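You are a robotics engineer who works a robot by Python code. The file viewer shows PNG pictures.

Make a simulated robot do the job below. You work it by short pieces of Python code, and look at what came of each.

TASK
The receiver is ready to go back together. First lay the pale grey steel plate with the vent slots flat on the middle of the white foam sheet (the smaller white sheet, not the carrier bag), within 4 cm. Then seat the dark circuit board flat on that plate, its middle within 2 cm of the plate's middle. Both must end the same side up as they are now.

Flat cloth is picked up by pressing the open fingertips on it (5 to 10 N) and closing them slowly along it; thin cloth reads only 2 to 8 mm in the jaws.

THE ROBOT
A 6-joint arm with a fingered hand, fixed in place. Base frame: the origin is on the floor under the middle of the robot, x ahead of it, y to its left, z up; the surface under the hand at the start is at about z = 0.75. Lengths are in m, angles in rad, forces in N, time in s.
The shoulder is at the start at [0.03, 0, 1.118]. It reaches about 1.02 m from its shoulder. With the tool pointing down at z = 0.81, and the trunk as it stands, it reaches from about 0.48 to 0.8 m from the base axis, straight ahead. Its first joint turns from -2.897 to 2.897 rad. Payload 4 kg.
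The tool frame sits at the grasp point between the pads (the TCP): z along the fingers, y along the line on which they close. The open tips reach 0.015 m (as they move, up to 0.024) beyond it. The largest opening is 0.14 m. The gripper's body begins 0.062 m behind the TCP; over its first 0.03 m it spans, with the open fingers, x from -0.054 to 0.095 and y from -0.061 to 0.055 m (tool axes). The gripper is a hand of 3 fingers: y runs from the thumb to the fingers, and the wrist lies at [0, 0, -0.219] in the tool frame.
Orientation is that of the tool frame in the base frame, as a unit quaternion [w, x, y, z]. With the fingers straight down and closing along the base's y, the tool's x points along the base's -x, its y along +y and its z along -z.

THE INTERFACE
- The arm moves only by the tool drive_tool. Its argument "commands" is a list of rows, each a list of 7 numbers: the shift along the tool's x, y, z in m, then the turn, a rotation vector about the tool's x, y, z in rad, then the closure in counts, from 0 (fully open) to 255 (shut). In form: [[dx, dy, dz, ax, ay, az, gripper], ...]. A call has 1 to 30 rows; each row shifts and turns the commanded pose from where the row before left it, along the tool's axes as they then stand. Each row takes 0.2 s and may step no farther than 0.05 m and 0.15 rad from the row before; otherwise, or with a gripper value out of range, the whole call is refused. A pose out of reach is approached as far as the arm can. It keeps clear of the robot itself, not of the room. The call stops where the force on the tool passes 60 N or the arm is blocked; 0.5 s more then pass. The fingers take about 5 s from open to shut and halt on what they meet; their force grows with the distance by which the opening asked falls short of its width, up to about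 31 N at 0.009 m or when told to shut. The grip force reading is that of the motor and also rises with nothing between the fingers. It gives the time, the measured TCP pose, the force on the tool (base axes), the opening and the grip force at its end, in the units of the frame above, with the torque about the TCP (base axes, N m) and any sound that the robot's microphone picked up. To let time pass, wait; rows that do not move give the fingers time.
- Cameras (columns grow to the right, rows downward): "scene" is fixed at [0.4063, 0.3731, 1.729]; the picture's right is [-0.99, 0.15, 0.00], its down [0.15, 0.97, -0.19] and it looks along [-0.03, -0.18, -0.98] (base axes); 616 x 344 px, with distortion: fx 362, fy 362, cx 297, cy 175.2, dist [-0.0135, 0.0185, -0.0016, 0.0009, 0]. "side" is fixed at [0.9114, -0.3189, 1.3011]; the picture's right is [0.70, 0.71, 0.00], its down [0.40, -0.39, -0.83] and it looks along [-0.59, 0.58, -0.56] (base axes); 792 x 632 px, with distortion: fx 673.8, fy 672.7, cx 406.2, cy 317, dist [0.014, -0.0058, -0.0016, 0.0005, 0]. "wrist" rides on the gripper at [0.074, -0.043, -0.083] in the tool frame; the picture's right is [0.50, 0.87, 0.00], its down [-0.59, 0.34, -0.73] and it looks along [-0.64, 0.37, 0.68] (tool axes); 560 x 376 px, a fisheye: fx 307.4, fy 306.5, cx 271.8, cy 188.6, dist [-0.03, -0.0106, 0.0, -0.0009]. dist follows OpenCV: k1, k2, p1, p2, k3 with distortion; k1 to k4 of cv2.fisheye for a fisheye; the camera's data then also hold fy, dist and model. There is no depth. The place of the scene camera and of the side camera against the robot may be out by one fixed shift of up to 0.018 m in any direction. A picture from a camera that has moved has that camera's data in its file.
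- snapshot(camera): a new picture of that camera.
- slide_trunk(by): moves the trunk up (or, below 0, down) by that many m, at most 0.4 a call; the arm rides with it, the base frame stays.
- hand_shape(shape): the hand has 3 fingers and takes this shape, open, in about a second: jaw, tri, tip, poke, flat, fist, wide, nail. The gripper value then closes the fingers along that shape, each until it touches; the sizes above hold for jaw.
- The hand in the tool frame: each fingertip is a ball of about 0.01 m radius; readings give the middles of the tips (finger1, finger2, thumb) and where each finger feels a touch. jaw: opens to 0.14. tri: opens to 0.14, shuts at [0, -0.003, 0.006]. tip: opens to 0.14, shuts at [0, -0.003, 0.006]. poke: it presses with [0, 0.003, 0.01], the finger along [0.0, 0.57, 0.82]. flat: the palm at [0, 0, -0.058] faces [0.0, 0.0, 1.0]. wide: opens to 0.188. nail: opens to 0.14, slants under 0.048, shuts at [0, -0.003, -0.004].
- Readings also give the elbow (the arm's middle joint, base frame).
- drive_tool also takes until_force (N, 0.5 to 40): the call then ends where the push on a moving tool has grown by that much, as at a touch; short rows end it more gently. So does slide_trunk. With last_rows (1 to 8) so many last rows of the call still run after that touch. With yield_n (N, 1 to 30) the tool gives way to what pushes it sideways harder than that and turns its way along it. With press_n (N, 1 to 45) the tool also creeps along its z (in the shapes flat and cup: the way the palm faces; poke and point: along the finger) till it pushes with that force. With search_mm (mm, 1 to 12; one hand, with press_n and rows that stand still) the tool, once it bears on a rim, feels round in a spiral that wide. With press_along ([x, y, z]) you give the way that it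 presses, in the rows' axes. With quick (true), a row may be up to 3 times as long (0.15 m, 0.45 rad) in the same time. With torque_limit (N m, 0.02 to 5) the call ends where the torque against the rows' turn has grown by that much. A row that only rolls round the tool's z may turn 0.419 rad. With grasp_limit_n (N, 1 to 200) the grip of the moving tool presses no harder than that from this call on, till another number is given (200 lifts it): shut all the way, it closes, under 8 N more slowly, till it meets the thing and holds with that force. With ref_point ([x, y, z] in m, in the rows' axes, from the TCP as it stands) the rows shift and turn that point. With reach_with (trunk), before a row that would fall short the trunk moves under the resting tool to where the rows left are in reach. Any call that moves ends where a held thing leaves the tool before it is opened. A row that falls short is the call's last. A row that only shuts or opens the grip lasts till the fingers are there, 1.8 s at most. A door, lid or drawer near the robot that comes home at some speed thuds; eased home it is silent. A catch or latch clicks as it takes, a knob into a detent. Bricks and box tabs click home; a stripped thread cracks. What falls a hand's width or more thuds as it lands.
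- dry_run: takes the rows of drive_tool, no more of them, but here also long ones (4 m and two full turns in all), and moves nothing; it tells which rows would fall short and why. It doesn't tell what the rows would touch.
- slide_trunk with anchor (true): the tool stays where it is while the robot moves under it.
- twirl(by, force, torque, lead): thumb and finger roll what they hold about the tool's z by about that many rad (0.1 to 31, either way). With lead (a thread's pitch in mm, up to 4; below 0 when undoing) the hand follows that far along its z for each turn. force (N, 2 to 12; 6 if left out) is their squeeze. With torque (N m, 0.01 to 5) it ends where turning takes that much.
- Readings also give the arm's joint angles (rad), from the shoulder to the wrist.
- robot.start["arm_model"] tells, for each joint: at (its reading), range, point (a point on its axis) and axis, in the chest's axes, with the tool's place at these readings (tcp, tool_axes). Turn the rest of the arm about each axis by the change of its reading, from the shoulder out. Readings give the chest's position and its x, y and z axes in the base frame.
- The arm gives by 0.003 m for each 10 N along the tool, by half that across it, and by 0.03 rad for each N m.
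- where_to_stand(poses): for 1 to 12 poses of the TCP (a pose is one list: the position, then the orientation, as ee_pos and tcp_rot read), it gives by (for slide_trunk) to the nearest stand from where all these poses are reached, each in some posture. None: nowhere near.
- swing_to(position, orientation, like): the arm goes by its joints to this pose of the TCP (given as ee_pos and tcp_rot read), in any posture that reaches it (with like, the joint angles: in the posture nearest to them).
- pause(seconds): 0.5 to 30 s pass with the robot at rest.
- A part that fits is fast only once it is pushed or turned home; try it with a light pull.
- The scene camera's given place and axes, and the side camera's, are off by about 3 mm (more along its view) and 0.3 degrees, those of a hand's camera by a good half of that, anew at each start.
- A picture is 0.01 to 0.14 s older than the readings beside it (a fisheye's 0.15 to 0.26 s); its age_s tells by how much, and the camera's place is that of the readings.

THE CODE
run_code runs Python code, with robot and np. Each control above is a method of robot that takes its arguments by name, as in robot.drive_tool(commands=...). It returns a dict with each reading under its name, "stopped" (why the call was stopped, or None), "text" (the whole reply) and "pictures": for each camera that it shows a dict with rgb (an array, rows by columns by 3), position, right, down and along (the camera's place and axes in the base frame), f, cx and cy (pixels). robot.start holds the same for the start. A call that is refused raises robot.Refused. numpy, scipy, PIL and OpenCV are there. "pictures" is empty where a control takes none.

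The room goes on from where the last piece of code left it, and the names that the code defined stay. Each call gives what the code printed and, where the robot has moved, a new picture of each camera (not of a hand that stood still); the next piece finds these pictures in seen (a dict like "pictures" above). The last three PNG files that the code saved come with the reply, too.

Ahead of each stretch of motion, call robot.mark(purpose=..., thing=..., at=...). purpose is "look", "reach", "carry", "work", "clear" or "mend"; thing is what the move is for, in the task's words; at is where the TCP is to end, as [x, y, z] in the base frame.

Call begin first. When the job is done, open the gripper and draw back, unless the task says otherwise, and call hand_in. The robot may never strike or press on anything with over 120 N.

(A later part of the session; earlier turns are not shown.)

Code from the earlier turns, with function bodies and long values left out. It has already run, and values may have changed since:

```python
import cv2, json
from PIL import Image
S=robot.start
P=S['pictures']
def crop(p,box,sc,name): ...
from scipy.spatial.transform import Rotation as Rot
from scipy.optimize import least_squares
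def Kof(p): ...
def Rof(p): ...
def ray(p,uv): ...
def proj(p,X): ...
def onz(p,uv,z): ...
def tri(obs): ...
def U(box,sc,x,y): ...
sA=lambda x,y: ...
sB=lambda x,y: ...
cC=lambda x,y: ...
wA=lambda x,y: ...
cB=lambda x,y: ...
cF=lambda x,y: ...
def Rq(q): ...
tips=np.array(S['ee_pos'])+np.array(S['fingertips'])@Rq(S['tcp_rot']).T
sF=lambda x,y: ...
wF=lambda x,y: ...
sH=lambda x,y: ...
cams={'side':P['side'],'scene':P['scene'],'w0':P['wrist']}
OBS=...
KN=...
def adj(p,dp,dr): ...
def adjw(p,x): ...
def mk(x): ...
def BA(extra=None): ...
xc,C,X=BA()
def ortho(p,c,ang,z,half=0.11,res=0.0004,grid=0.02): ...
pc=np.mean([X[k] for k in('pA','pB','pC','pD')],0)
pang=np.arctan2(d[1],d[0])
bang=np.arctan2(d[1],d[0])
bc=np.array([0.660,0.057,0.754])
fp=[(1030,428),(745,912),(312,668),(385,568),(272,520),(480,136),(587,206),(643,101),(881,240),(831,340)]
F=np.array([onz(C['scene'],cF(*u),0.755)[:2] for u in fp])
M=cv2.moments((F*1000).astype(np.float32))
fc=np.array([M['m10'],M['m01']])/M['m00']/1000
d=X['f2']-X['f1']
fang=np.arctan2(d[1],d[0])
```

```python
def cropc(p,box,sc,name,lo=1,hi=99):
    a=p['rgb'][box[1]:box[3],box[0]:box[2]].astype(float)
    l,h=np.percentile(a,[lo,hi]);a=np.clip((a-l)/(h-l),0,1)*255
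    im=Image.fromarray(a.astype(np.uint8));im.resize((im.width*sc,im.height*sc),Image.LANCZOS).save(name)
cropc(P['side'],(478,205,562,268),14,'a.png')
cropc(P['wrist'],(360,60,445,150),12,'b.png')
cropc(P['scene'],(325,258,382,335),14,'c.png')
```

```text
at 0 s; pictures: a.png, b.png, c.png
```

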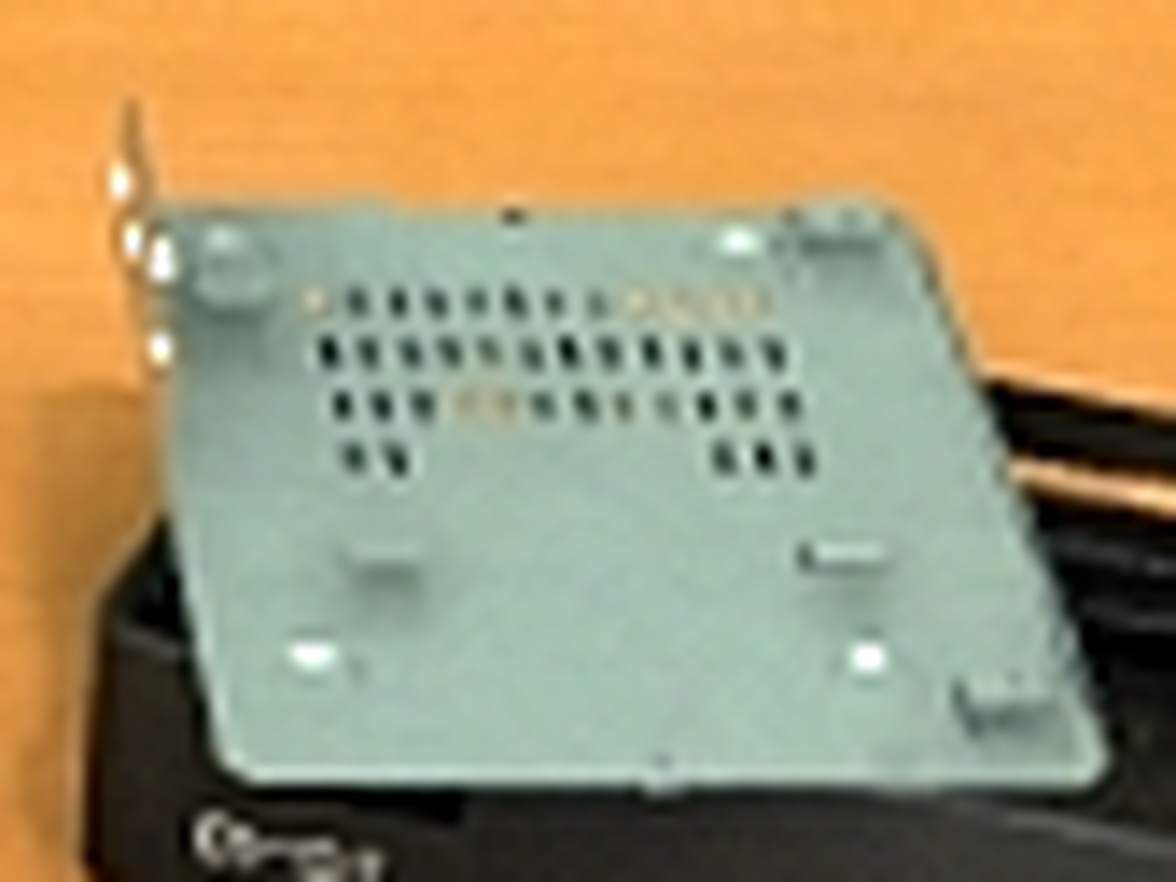

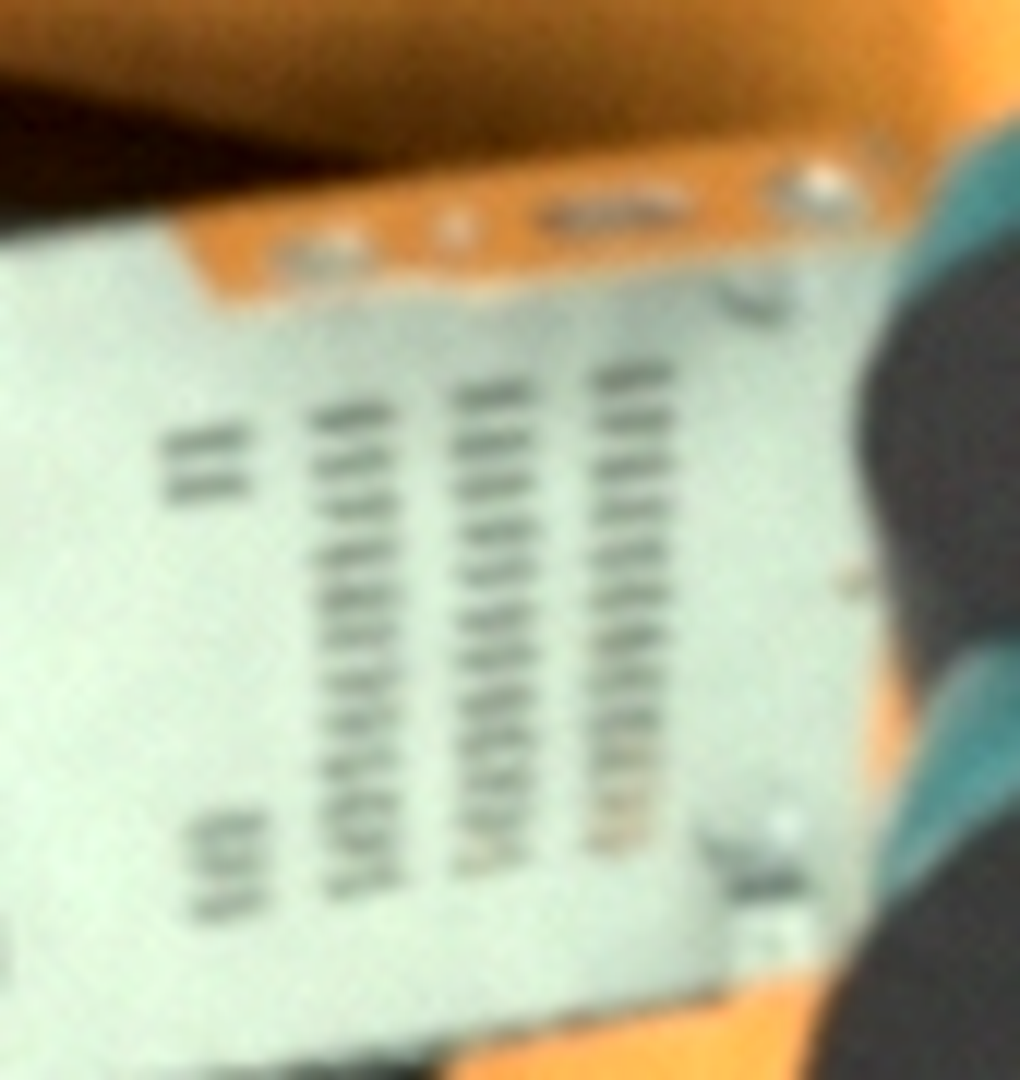

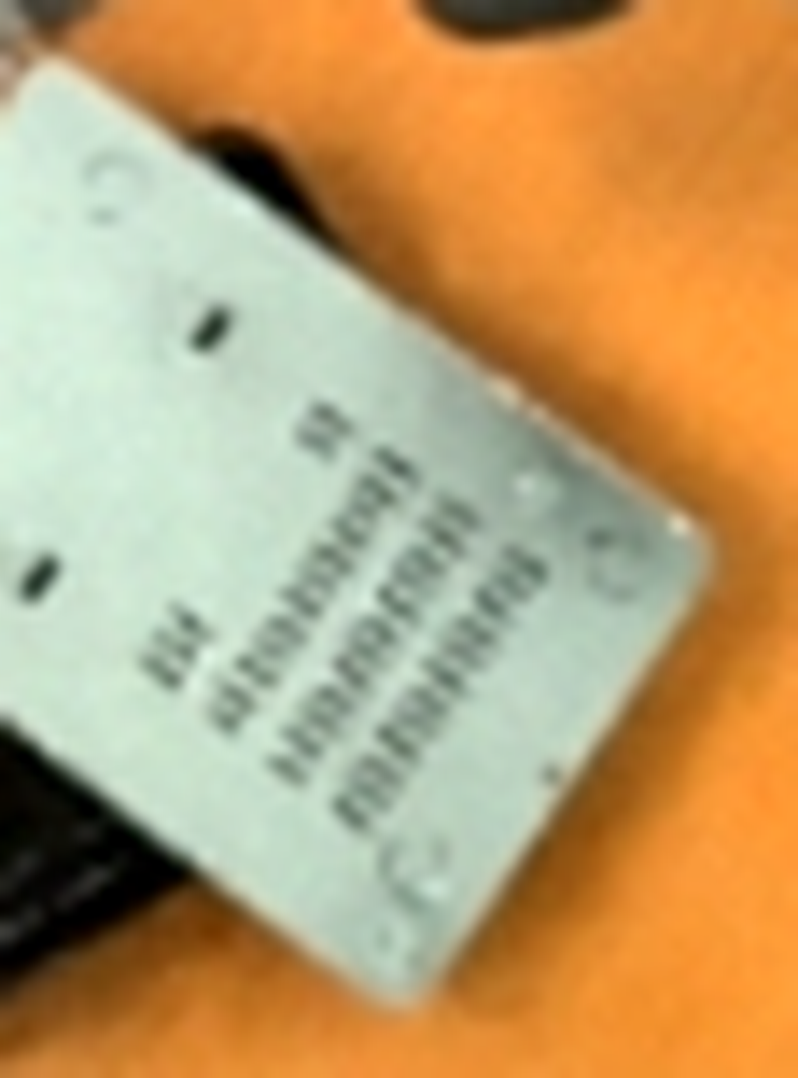

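```python
def Rpsi(psi,tilt=0.):
    y=np.array([np.cos(psi),np.sin(psi),0]);z=np.array([0,0,-1.]);R=np.c_[np.cross(y,z),y,z]
    return R@Rot.from_rotvec([tilt,0,0]).as_matrix()
def quat(R):
    q=Rot.from_matrix(R).as_quat();return [float(q[3]),*map(float,q[:3])]
def rows_from(p0,R0,poses,grips):
    rows=[]
    for (p,R),g in zip(poses,grips):
        rows.append([*map(float,R0.T@(p-p0)),*map(float,Rot.from_matrix(R0.T@R).as_rotvec()),float(g)]);p0,R0=p,R
    return rows
def ease(n,a=.25):
    t=(np.arange(n)+.5)/n;v=np.minimum(1,np.minimum(t,1-t)/a);return np.cumsum(v)/v.sum()
def path(p0,R0,p1,R1,n,ctrl=(),a=.25):
    pts=[np.array(p0,float),*[np.array(c,float) for c in ctrl],np.array(p1,float)]
    from math import comb
    T=np.linspace(0,1,400);m=len(pts)-1
    B=sum(comb(m,i)*((1-T)**(m-i)*T**i)[:,None]*pts[i] for i in range(m+1))
    L=np.r_[0,np.cumsum(np.linalg.norm(np.diff(B,axis=0),axis=1))+1e-12*np.arange(1,400)];L/=L[-1]
    rv=Rot.from_matrix(R0.T@R1).as_rotvec()
    return [(np.array([np.interp(s,L,B[:,k]) for k in range(3)]),R0@Rot.from_rotvec(rv*s).as_matrix()) for s in ease(n,a)]
def frame(c,ang):
    e1=np.array([np.cos(ang),np.sin(ang),0]);e2=np.array([-e1[1],e1[0],0])
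    return lambda u,v,z:np.array([c[0],c[1],z])+u*e1+v*e2
PF=frame(pc,pang)
Rp=Rpsi(pang-np.pi)
pre=PF(0.032,0.0005,0.85)
BF=frame(bc,bang)
print(robot.where_to_stand(poses=[[*pre,*quat(Rp)],[*PF(.032,0,.795),*quat(Rp)],[*fc,.77,*quat(Rp)],[*fc,.77,*quat(Rpsi(np.radians(-130)))],[*BF(0,0,.77),*quat(Rpsi(bang-np.pi))]])['text'])
cp,cR=np.array(S['ee_pos']),Rq(S['tcp_rot'])
ps=path(cp,cR,pre,Rp,22,ctrl=[[pre[0],pre[1],0.95]],a=.22)
rows=rows_from(cp,cR,ps,[0]*22)
print(np.abs(np.array(rows)).max(0),pre)
print(robot.dry_run(commands=rows)['text'])
```

```text
by: 0.0
[0.0105 0.0125 0.0125 0.     0.     0.1376 0.    ] [0.285  0.5301 0.85  ]
would fall short: row 3, 4, 5, 6, 7, 8, 9, 10, 11, 12, 13, 14, 15, 16, 17, 18 (row 3: the arm would meet the robot's body; short by 0.006 m and 0.052 rad; another posture of the arm reaches the last pose; with reach_with the robot looks for a place from which the rows are in reach)
fingertips at the last pose, as now bent (base frame): [[0.363, 0.551, 0.844], [0.264, 0.453, 0.844], [0.229, 0.587, 0.844]]
at 0 s; pictures: scene, wrist, side
```

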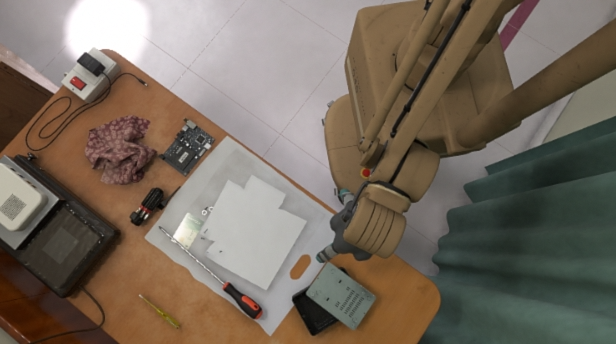

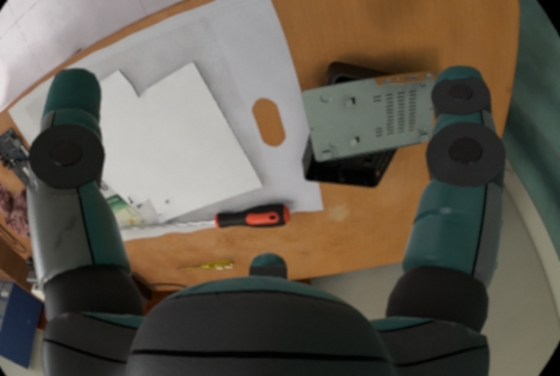

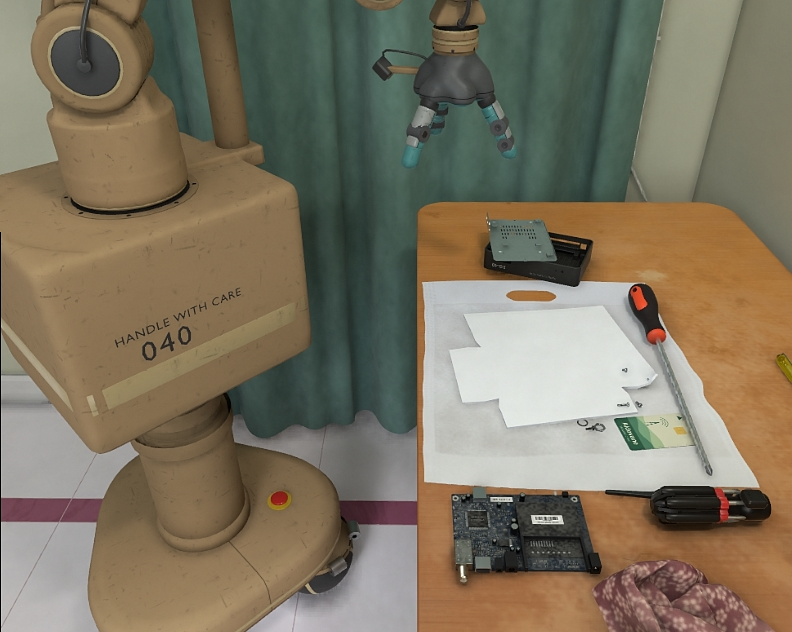

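```python
def retime(ps,R0,R1,i0,i1,a=.2):
    n=len(ps);s=np.r_[np.zeros(i0),ease(i1-i0,a),np.ones(n-i1)]
    rv=Rot.from_matrix(R0.T@R1).as_rotvec()
    return [(p,R0@Rot.from_rotvec(rv*k).as_matrix()) for (p,_),k in zip(ps,s)]
for n,i0 in((22,2),(24,4),(26,6),(28,8)):
    t=(np.arange(n)+1)/n
    sxy=np.r_[ease(n-8,.2),np.ones(8)];sz=np.r_[np.zeros(5),ease(n-5,.3)]
    ps=[(np.r_[cp[:2]+(pre[:2]-cp[:2])*a,cp[2]+(pre[2]-cp[2])*b],None) for a,b in zip(sxy,sz)]
    ps=retime(ps,cR,Rp,i0,n,.18)
    rows=rows_from(cp,cR,ps,[0]*n)
    txt=robot.dry_run(commands=rows)['text'];print(n,i0,np.abs(np.array(rows)).max(0),txt)
    if 'would fall short: row' not in txt: break
```

```text
22 2 [0.0116 0.0152 0.011  0.     0.     0.1436 0.    ] would fall short: row 2, 3, 4, 5, 6, 7, 8, 9, 10, 11, 12, 13, 14 (row 2: the arm would meet the robot's body; short by 0.005 m and 0.0 rad; another posture of the arm reaches the last pose; with reach_with the robot looks for a place from which the rows are in reach)
fingertips at the last pose, as now bent (base frame): [[0.363, 0.551, 0.845], [0.264, 0.453, 0.845], [0.229, 0.587, 0.845]]
24 4 [0.0101 0.0133 0.0099 0.     0.     0.1436 0.    ] would fall short: row 3, 4, 5, 6, 7, 8, 9, 10, 11, 12, 13, 14, 15, 16 (row 3: the arm would meet the robot's body; short by 0.01 m and 0.0 rad; another posture of the arm reaches the last pose; with reach_with the robot looks for a place from which the rows are in reach)
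fingertips at the last pose, as now bent (base frame): [[0.364, 0.551, 0.844], [0.264, 0.453, 0.844], [0.23, 0.587, 0.844]]
26 6 [0.0087 0.0118 0.0089 0.     0.     0.1436 0.    ] would fall short: row 3, 4, 5, 6, 7, 8, 9, 10, 11, 12, 13, 14, 15, 16, 17, 18 (row 3: the arm would meet the robot's body; short by 0.008 m and 0.0 rad; another posture of the arm reaches the last pose; with reach_with the robot looks for a place from which the rows are in reach)
fingertips at the last pose, as now bent (base frame): [[0.363, 0.551, 0.845], [0.264, 0.453, 0.845], [0.229, 0.587, 0.845]]
28 8 [0.0071 0.0107 0.0082 0.     0.     0.1436 0.    ] would fall short: row 3, 4, 5, 6, 7, 8, 9, 10, 11, 12, 13, 14, 15, 16, 17, 18, 19 (row 3: the arm would meet the robot's body; short by 0.006 m and 0.0 rad; another posture of the arm reaches the last pose; with reach_with the robot looks for a place from which the rows are in reach)
fingertips at the last pose, as now bent (base frame): [[0.364, 0.552, 0.844], [0.264, 0.453, 0.844], [0.229, 0.588, 0.844]]
at 0 s; pictures: scene, wrist, side
```

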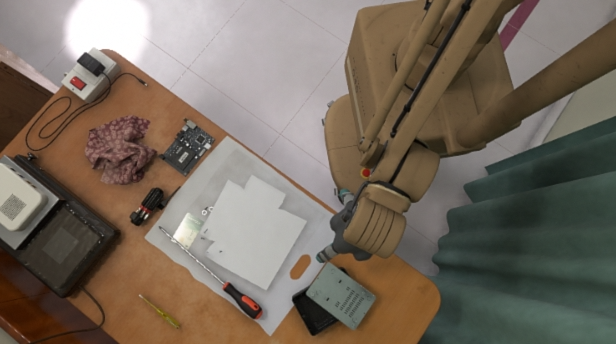

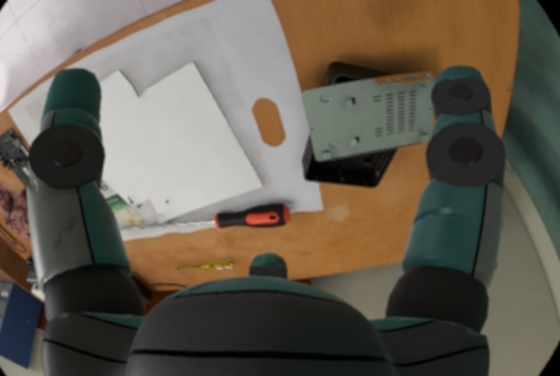

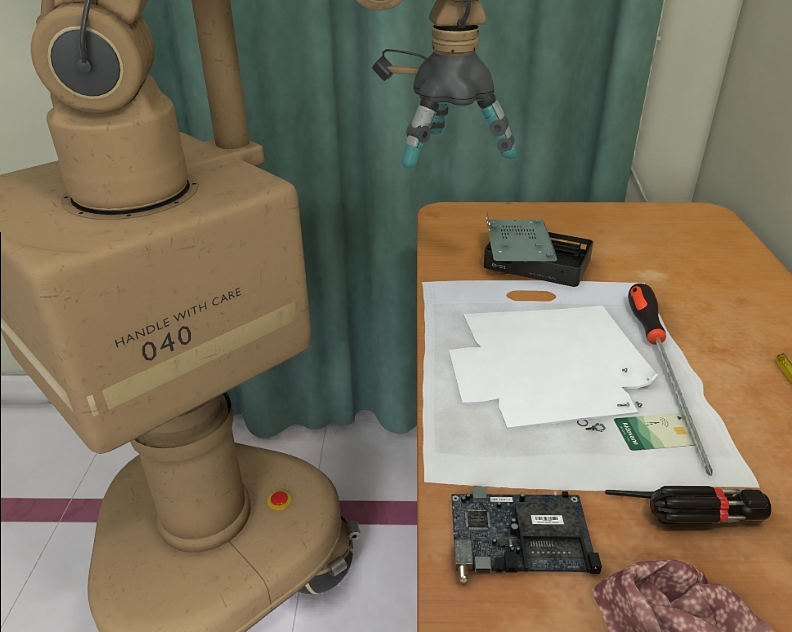

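```python
for ctrl in ([[0.33,0.43,0.98],[0.30,0.53,0.93]],[[0.36,0.43,0.98],[0.31,0.53,0.93]],[[0.39,0.44,0.98],[0.33,0.54,0.93]],[[0.42,0.44,0.98],[0.36,0.56,0.93]]):
    n=22
    ps=path(cp,cR,pre,Rp,n,ctrl=ctrl,a=.2)
    ps=retime(ps,cR,Rp,2,n,.18)
    rows=rows_from(cp,cR,ps,[0]*n)
    txt=robot.dry_run(commands=rows)['text'];print(ctrl,np.abs(np.array(rows)).max(0),txt)
    if 'would fall short: row' not in txt: break
```

```text
[[0.33, 0.43, 0.98], [0.3, 0.53, 0.93]] [0.0104 0.0133 0.0127 0.     0.     0.1436 0.    ] every row is in reach
fingertips at the last pose, as now bent (base frame): [[0.363, 0.551, 0.845], [0.264, 0.453, 0.845], [0.229, 0.587, 0.845]]
at 0 s; pictures: scene, wrist, side
```

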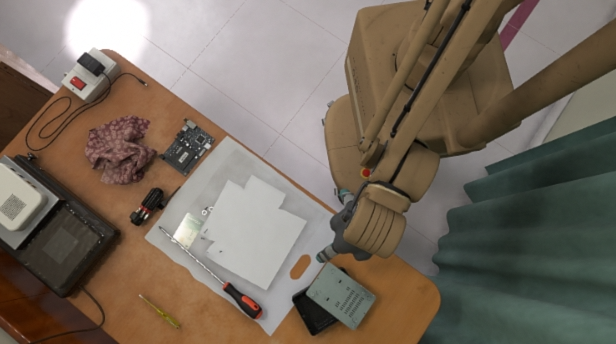

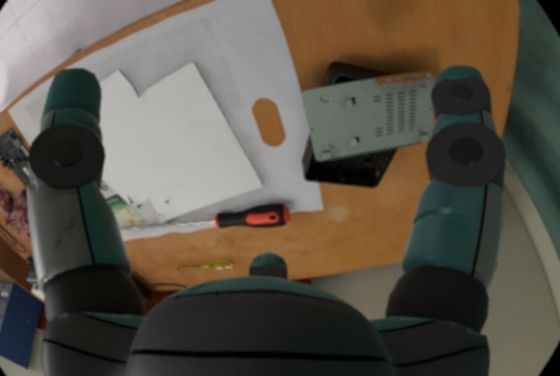

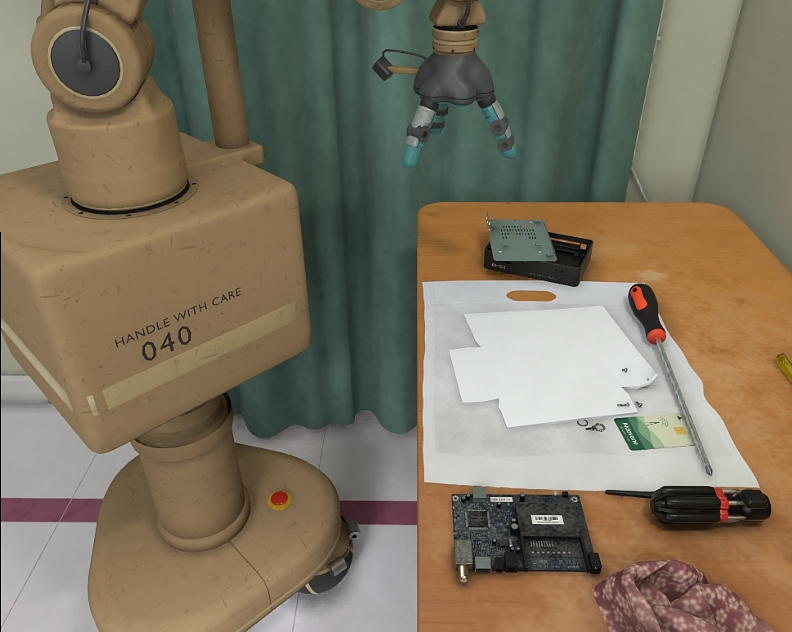

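```python
robot.mark(purpose='reach',thing='pale grey steel plate',at=[float(v) for v in pre])
r=robot.drive_tool(commands=rows);print(r['text'])
cp,cR=pre.copy(),Rp.copy()
def tipsW(r): return np.array(r['ee_pos'])+np.array(r['fingertips'])@Rq(r['tcp_rot']).T
def loc(Xw,c,ang):
    Xw=np.atleast_2d(Xw);d=Xw[:,:2]-np.array(c[:2]);return np.c_[d@[np.cos(ang),np.sin(ang)],d@[-np.sin(ang),np.cos(ang)],Xw[:,2]]
print(loc(tipsW(r),pc,pang), Rot.from_matrix(cR.T@Rq(r['tcp_rot'])).as_rotvec())
```

```text
t: 5.0
ee_pos: [0.2847, 0.5311, 0.8495]
tcp_rot: [0.0, 0.925, 0.38, 0.0]
force: [0.4, 0.5, -1.1]
wrist_torque: [0.0, 0.0, 0.01]
gripper_width: 0.1401
grip_force: 0.1
shape: jaw
fingertips: [[0.0705, 0.0393, 0.0057], [-0.07, 0.0397, 0.0066], [0.0002, -0.0797, 0.0056]]
joint angles: [-1.122, 0.916, 0.0, 2.503, 0.002, 1.571, 1.915]
elbow: [0.1536, 0.2614, 1.3411]
joints allow a turn about the tool's z of: [1.047, -4.887]
trunk travel left (down, up): [-0.117, 0.473]
chest position: [-0.0001, 0.0008, 1.1191]
chest axes: [[1.0, 0.0, -0.0001], [0.0, 1.0, -0.0003], [0.0001, 0.0003, 1.0]]
[[-0.0064 -0.0705  0.8438]
 [-0.0068  0.07    0.8429]
 [ 0.1126 -0.0002  0.8439]] [0. 0. 0.]
at 5 s; pictures: scene, wrist, side
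```

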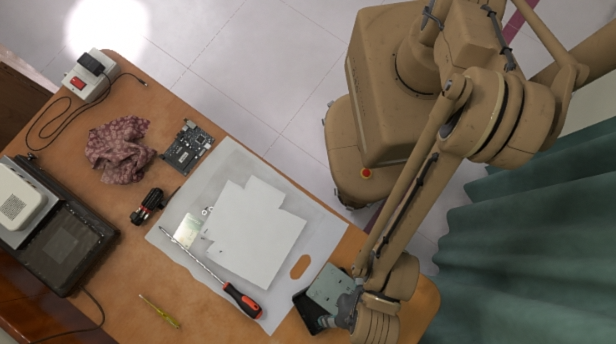

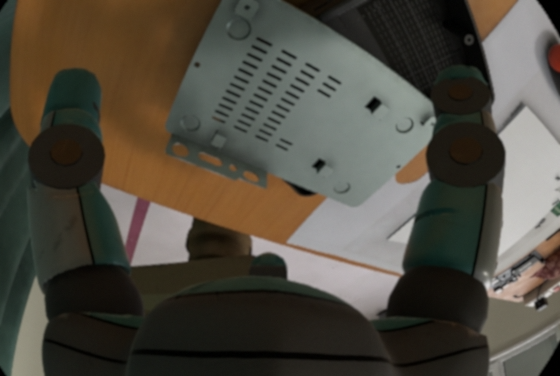

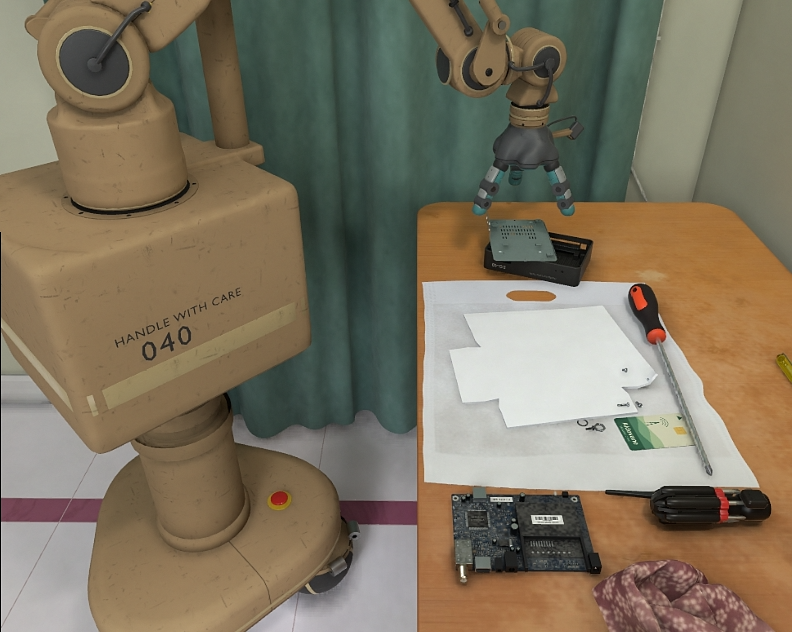

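```python
P1=dict(seen);r1=r
cams['w1']=P1['wrist'];C=mk(xc)
cropc(P1['wrist'],(150,0,450,220),5,'a.png')
Image.fromarray(ortho(C['w1'],pc,pang,0.786,res=.0002,grid=.01)).save('b.png')
crop(P1['side'],(460,140,600,240),9,'c.png')
print((proj(C['side'],tipsW(r))-[460,140]+.5)*9)
```

```text
[[975.7742 620.9734]
 [184.1085 624.6876]
 [501.9546 360.3772]]
at 5 s; pictures: a.png, b.png, c.png
```

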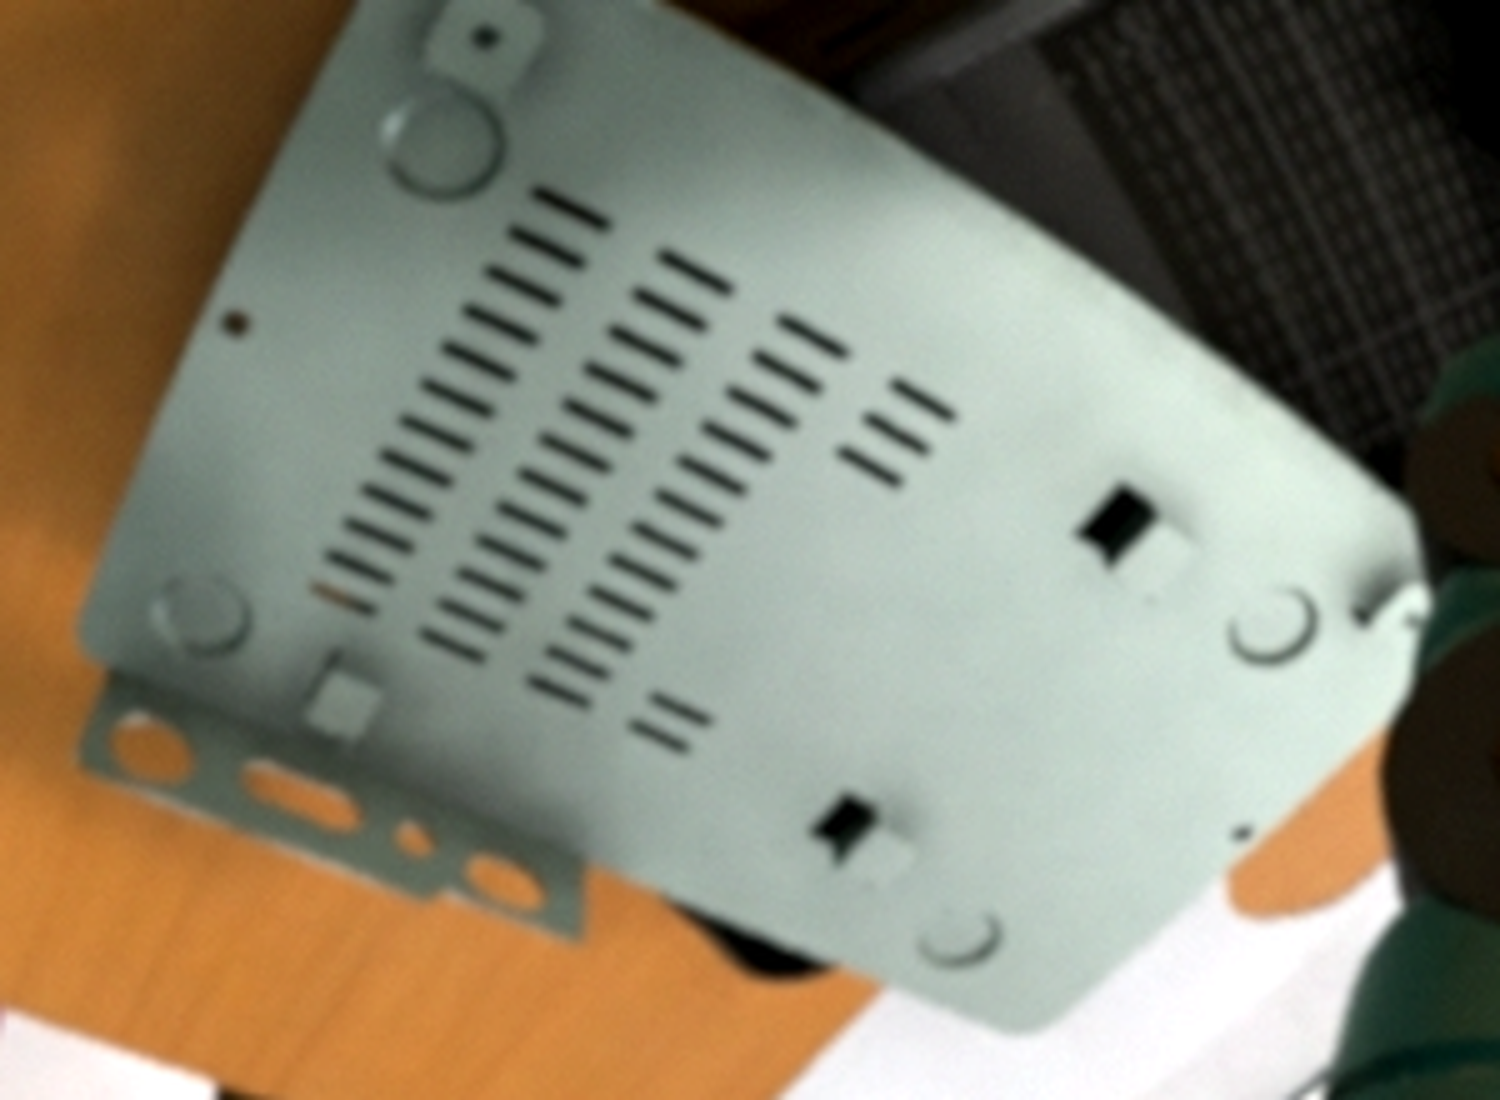

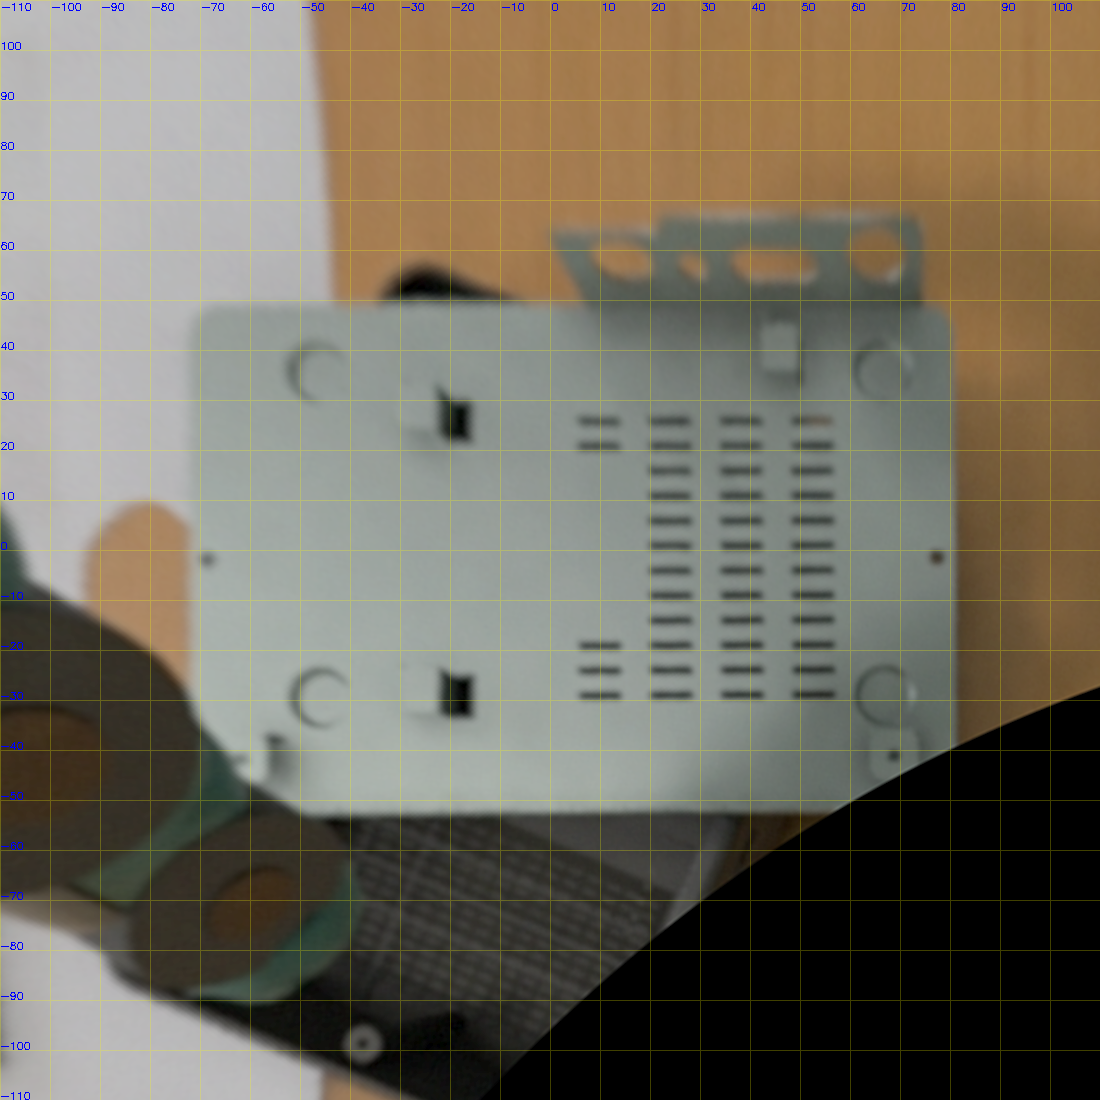

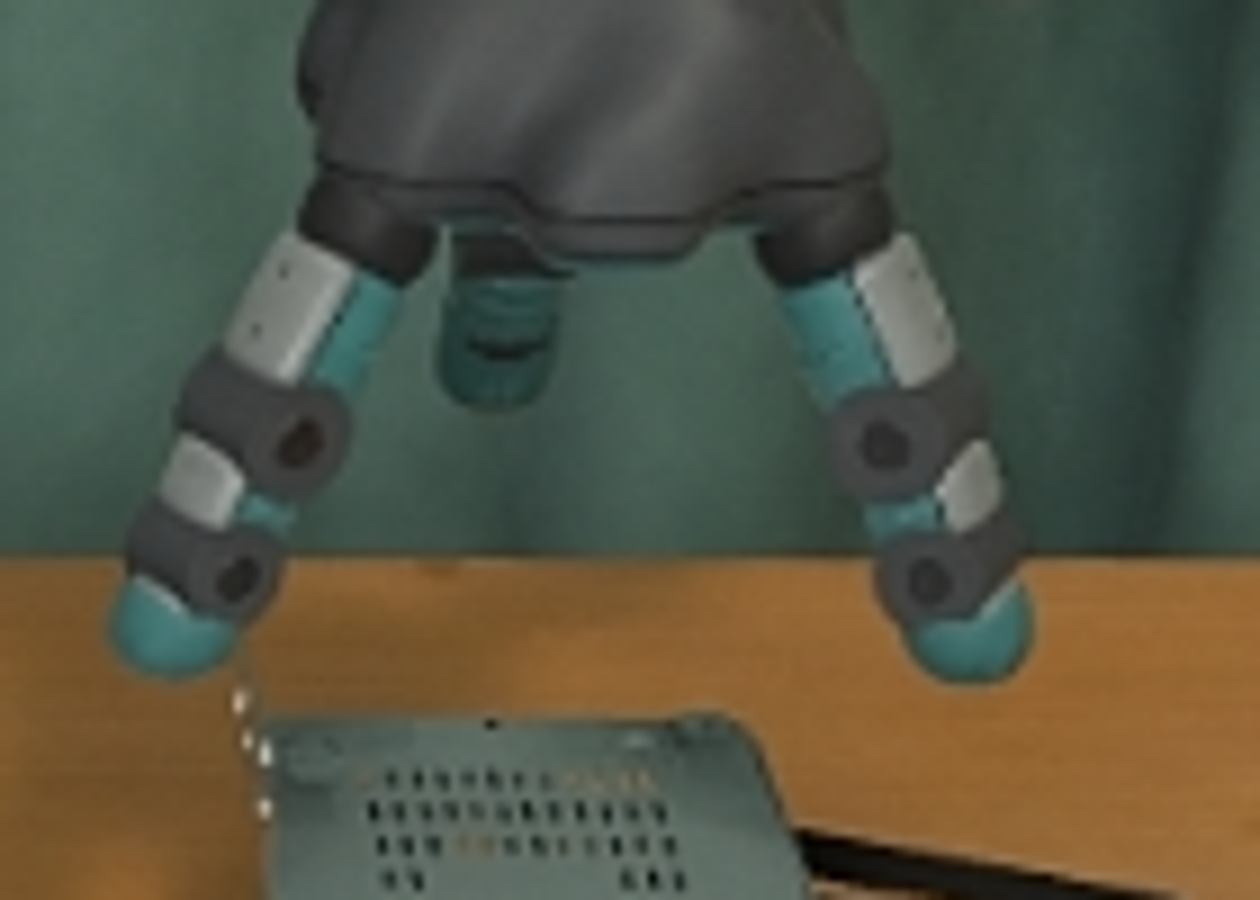

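```python
w1=lambda x,y:U((150,0),5,x,y); s1=lambda x,y:U((460,140),9,x,y)
sZ=lambda x,y:U((478,205),14,x,y); wZ=lambda x,y:U((360,60),12,x,y); cZ=lambda x,y:U((325,258),14,x,y)
OBS['n1'].update(w1=w1(1242,832),side=sZ(663,764))
OBS['n2'].update(w1=w1(235,323),side=sZ(513,215),w0=wZ(853,580),scene=cZ(550,775))
OBS['sl1']={'w1':w1(571,208),'side':sZ(755,300),'w0':wZ(622,835),'scene':cZ(348,818)}
OBS['sl2']={'w1':w1(344,600),'side':sZ(315,301),'w0':wZ(632,377),'scene':cZ(532,558)}
OBS['sl3']={'w1':w1(660,736),'side':sZ(353,459),'w0':wZ(206,440)}
OBS['sl4']={'w1':w1(925,400),'side':sZ(805,460),'w0':wZ(230,905)}
t1=tipsW(r1)
KN+=[('side',t1[0],s1(972,628)),('side',t1[1],s1(172,625)),('side',t1[2],s1(495,358))]
for k in('pA','pB','pC','pD'): OBS.pop(k,None)
xc,C,X=BA()
for k in('n1','n2','sl1','sl2','sl3','sl4'):print(k,loc(X[k],pc,pang))
zp=np.mean([X[k][2] for k in('n1','n2','sl1','sl2','sl3','sl4')]);print(zp)
Image.fromarray(ortho(C['w1'],pc,pang,zp,res=.0002,grid=.01)).save('b.png')
im=cv2.resize(P1['wrist']['rgb'],None,fx=3,fy=3,interpolation=cv2.INTER_CUBIC);im=(255*(im/255.)**.6).astype(np.uint8)
def ball(im,cam,c,rad,sc,off=(0,0),col=(255,0,0)):
    d=c-cam['position'];L=np.linalg.norm(d);d/=L;a=np.cross(d,[0,0,1.]);a/=np.linalg.norm(a);b=np.cross(d,a)
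    t=np.linspace(0,2*np.pi,40)[:,None]
    u=(proj(cam,c+rad*(np.cos(t)*a+np.sin(t)*b))-off+.5)*sc-.5
    cv2.polylines(im,[np.round(u).astype(np.int32)],True,col,1)
for t in t1: ball(im,C['w1'],t,.01,3)
Image.fromarray(im).save('a.png')
```

```text
cost 16.929475967698195 [[-0.0154 -0.0062  0.0031]
 [-0.0013 -0.     -0.0015]
 [-0.0011 -0.0004  0.0027]
 [ 0.0007 -0.0002  0.0017]
 [ 0.001  -0.0049 -0.0018]
 [ 0.0024 -0.0002  0.0032]
 [-0.0005  0.0023  0.0001]]
f1 [0.3618 0.3118 0.7533] [[0.2, -0.1], [-0.1, 0.1], [-0.1, -0.2]]
f2 [0.4944 0.4722 0.7574] [[-0.2, 0.1], [-0.2, -0.1], [0.2, 0.2]]
f3 [0.4333 0.2668 0.7549] [[0.2, -0.2], [-0.4, 0.1], [-0.1, -0.4]]
f4 [0.4073 0.2308 0.7537] [[-0.0, 0.0], [0.1, -0.0], [0.0, 0.1]]
f5 [0.4926 0.1626 0.7548] [[-0.1, -0.0], [-0.1, 0.1]]
f6 [0.5191 0.2004 0.7551] [[0.0, 0.0], [0.0, -0.0]]
f7 [0.5586 0.1672 0.7542] [[-0.2, -0.0], [-0.3, 0.3]]
f9 [0.6133 0.3274 0.7554] [[0.0, -0.1], [-0.2, 0.0], [-0.0, -0.2]]
screw [0.5999 0.3565 0.7588] [[-0.1, 0.1], [-0.1, 0.0], [0.1, 0.1]]
hole [0.3974 0.4271 0.7499] [[-0.4, 0.3], [0.2, -0.2], [0.2, 0.6]]
sdhole [0.5228 0.5045 0.7833] [[-0.1, 0.3], [0.2, -0.0], [0.1, 0.4]]
n1 [0.3583 0.4596 0.7868] [[0.5, -0.1], [-0.1, -0.0], [-0.4, 0.2], [-0.5, -0.0]]
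n2 [0.2563 0.5612 0.7853] [[-0.0, -0.0], [0.4, 0.1], [0.4, -0.1], [0.2, 0.0]]
bh1 [0.5872 0.0456 0.7531] [[0.1, 0.0], [0.3, -0.3]]
bh2 [0.6749 0.1326 0.7537] [[-0.0, -0.0], [-0.0, 0.0]]
blab [0.6732 0.0867 0.7596] [[0.1, 0.0], [0.1, -0.1]]
bchip [0.6219 0.0405 0.7548] [[-0.0, -0.0], [-0.0, 0.0]]
bcap [0.6576 0.0534 0.7643] [[0.1, 0.0], [0.1, -0.1]]
sl1 [0.2931 0.563  0.7853] [[0.0, 0.1], [0.3, 0.2], [0.1, -0.0], [0.4, 0.1]]
sl2 [0.2547 0.5244 0.7858] [[0.1, 0.0], [0.0, -0.2], [0.2, -0.4], [-0.4, 0.3]]
sl3 [0.2847 0.4947 0.7861] [[0.0, -0.1], [0.1, -0.4], [-0.1, -0.2]]
sl4 [0.3234 0.5329 0.7858] [[-0.2, 0.0], [0.5, -0.1], [-0.3, 0.0]]
n1 [[-0.0697 -0.002   0.7868]]
n2 [[ 0.0743 -0.0009  0.7853]]
sl1 [[ 0.0497 -0.0283  0.7853]]
sl2 [[0.0492 0.0261 0.7858]]
sl3 [[0.007  0.0257 0.7861]]
sl4 [[ 0.007  -0.0288  0.7858]]
0.7858509447778858
at 5 s; pictures: b.png, a.png
```

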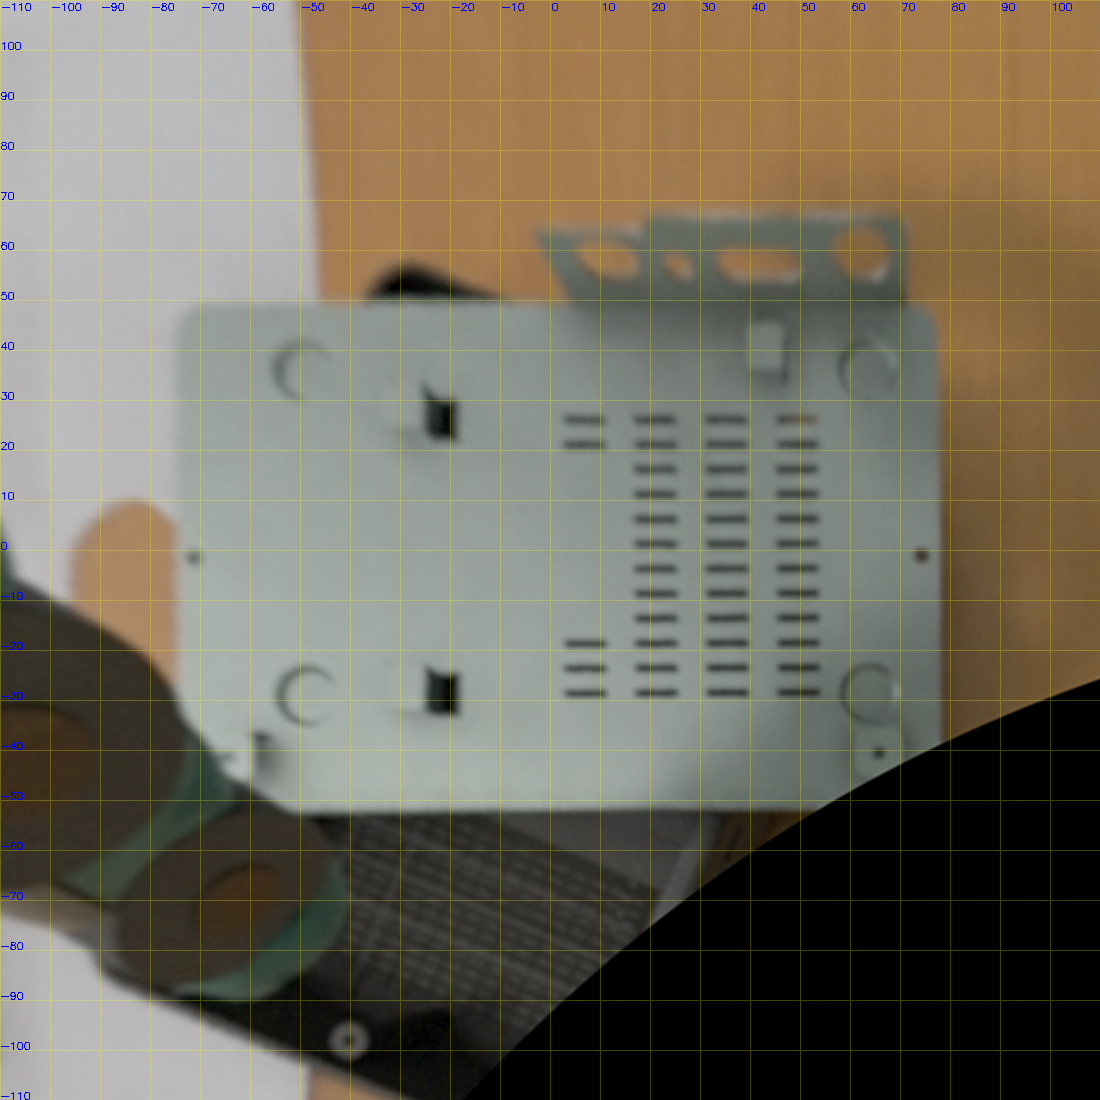

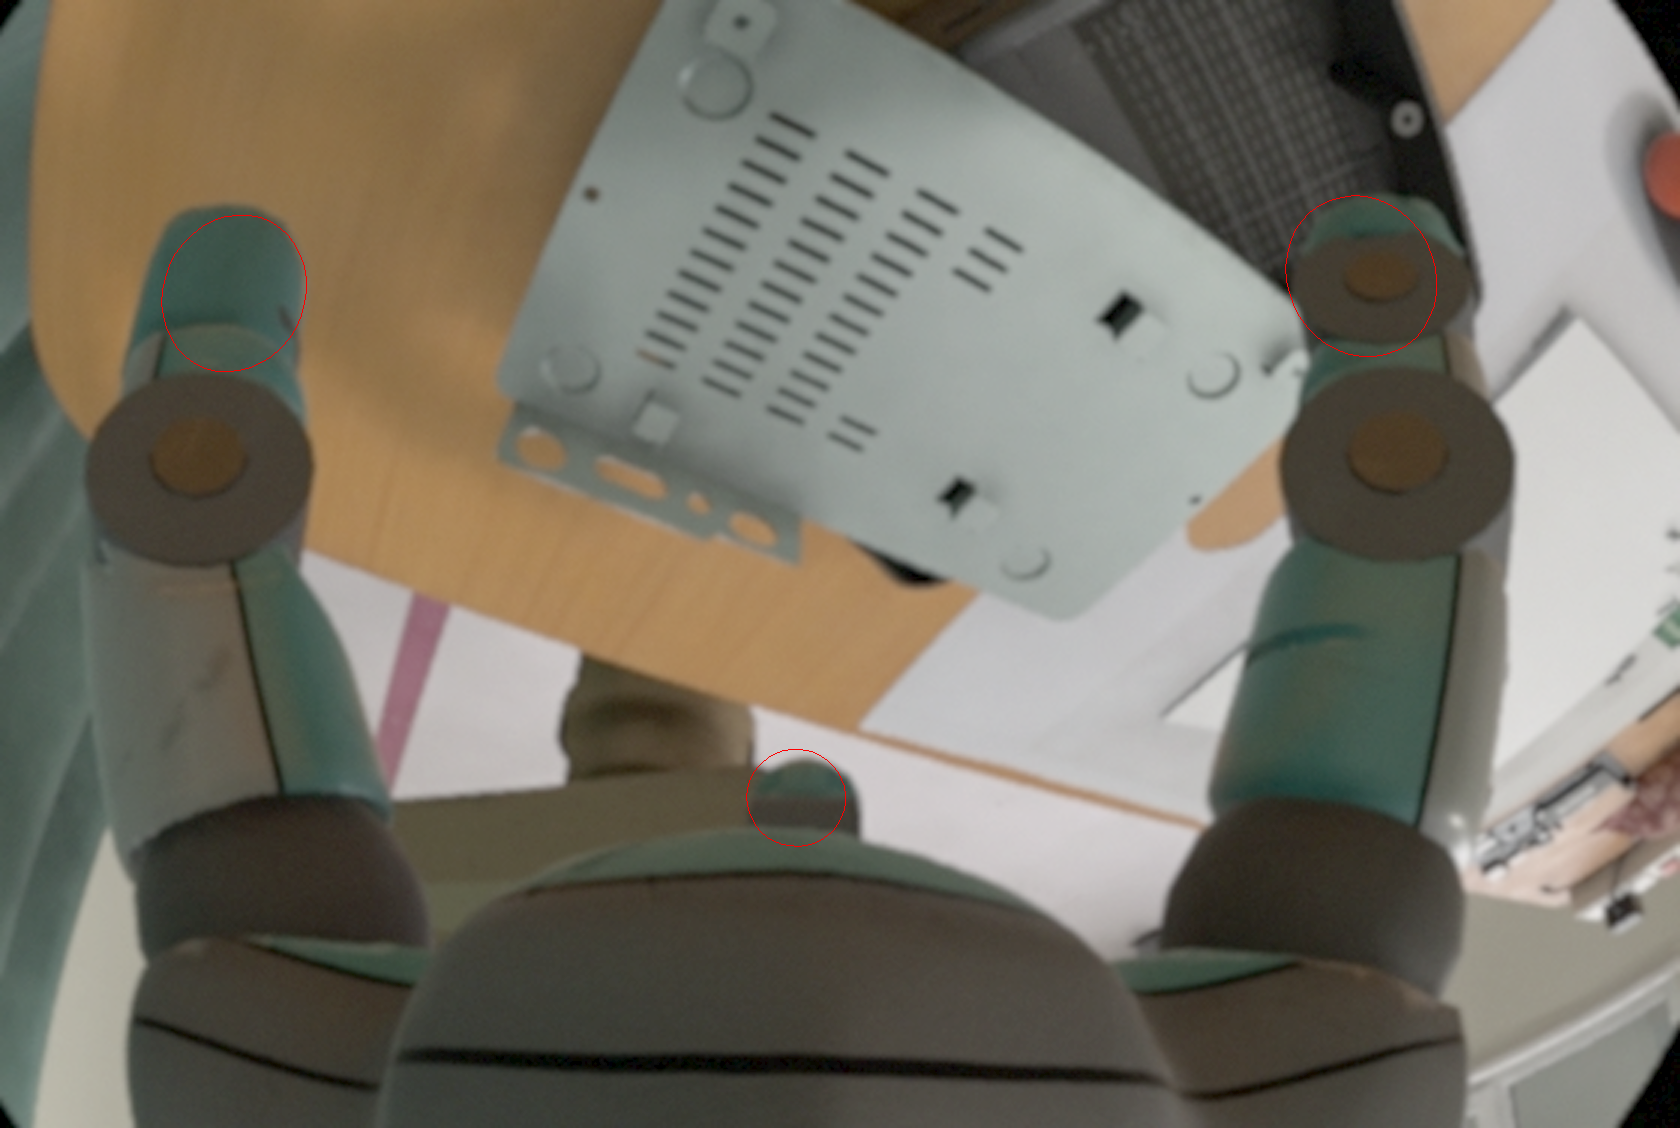

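```python
def go(p1,R1,n,g,ctrl=(),a=.3,tail=0,dry=False,**kw):
    global cp,cR
    p1=np.array(p1,float)
    ps=path(cp,cR,p1,R1,n,ctrl,a)+[(p1,R1)]*tail
    gs=[g]*len(ps) if np.isscalar(g) else g
    rows=rows_from(cp,cR,ps,gs)
    if dry:
        print(np.abs(np.array(rows)).max(0),robot.dry_run(commands=rows)['text']);return
    r=robot.drive_tool(commands=rows,**kw);print(r['text'])
    if r['stopped']: cp,cR=np.array(r['ee_pos']),Rq(r['tcp_rot'])
    else: cp,cR=p1,R1
    return r
cp=np.array(r['ee_pos'])
G=PF(0.0305,-0.0012,0.798)
robot.mark(purpose='reach',thing='pale grey steel plate',at=G.tolist())
r=go(G,Rp,11,0,a=.1,until_force=4)
print(loc(tipsW(r),pc,pang),loc(r['ee_pos'],pc,pang))
crop(robot.snapshot(camera='side')['pictures']['side'],(460,170,610,295),8,'c.png')
```

```text
t: 7.8
ee_pos: [0.2878, 0.5309, 0.7986]
tcp_rot: [0.0, 0.925, 0.38, 0.0]
force: [0.9, 0.9, 0.2]
wrist_torque: [0.01, -0.02, 0.01]
gripper_width: 0.1401
grip_force: 0.0
shape: jaw
fingertips: [[0.0705, 0.0393, 0.0057], [-0.07, 0.0397, 0.0066], [0.0002, -0.0797, 0.0056]]
joint angles: [-1.117, 1.035, 0.0, 2.59, 0.002, 1.571, 1.909]
elbow: [0.1654, 0.2832, 1.3061]
joints allow a turn about the tool's z of: [1.047, -4.887]
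trunk travel left (down, up): [-0.117, 0.473]
chest position: [-0.0001, 0.0007, 1.1191]
chest axes: [[1.0, 0.0, -0.0001], [0.0, 1.0, -0.0003], [0.0001, 0.0003, 1.0]]
[[-0.0087 -0.0725  0.7929]
 [-0.0091  0.068   0.792 ]
 [ 0.1103 -0.0022  0.793 ]] [[ 0.0306 -0.002   0.7986]]
at 8 s; pictures: scene, wrist, side, c.png
```

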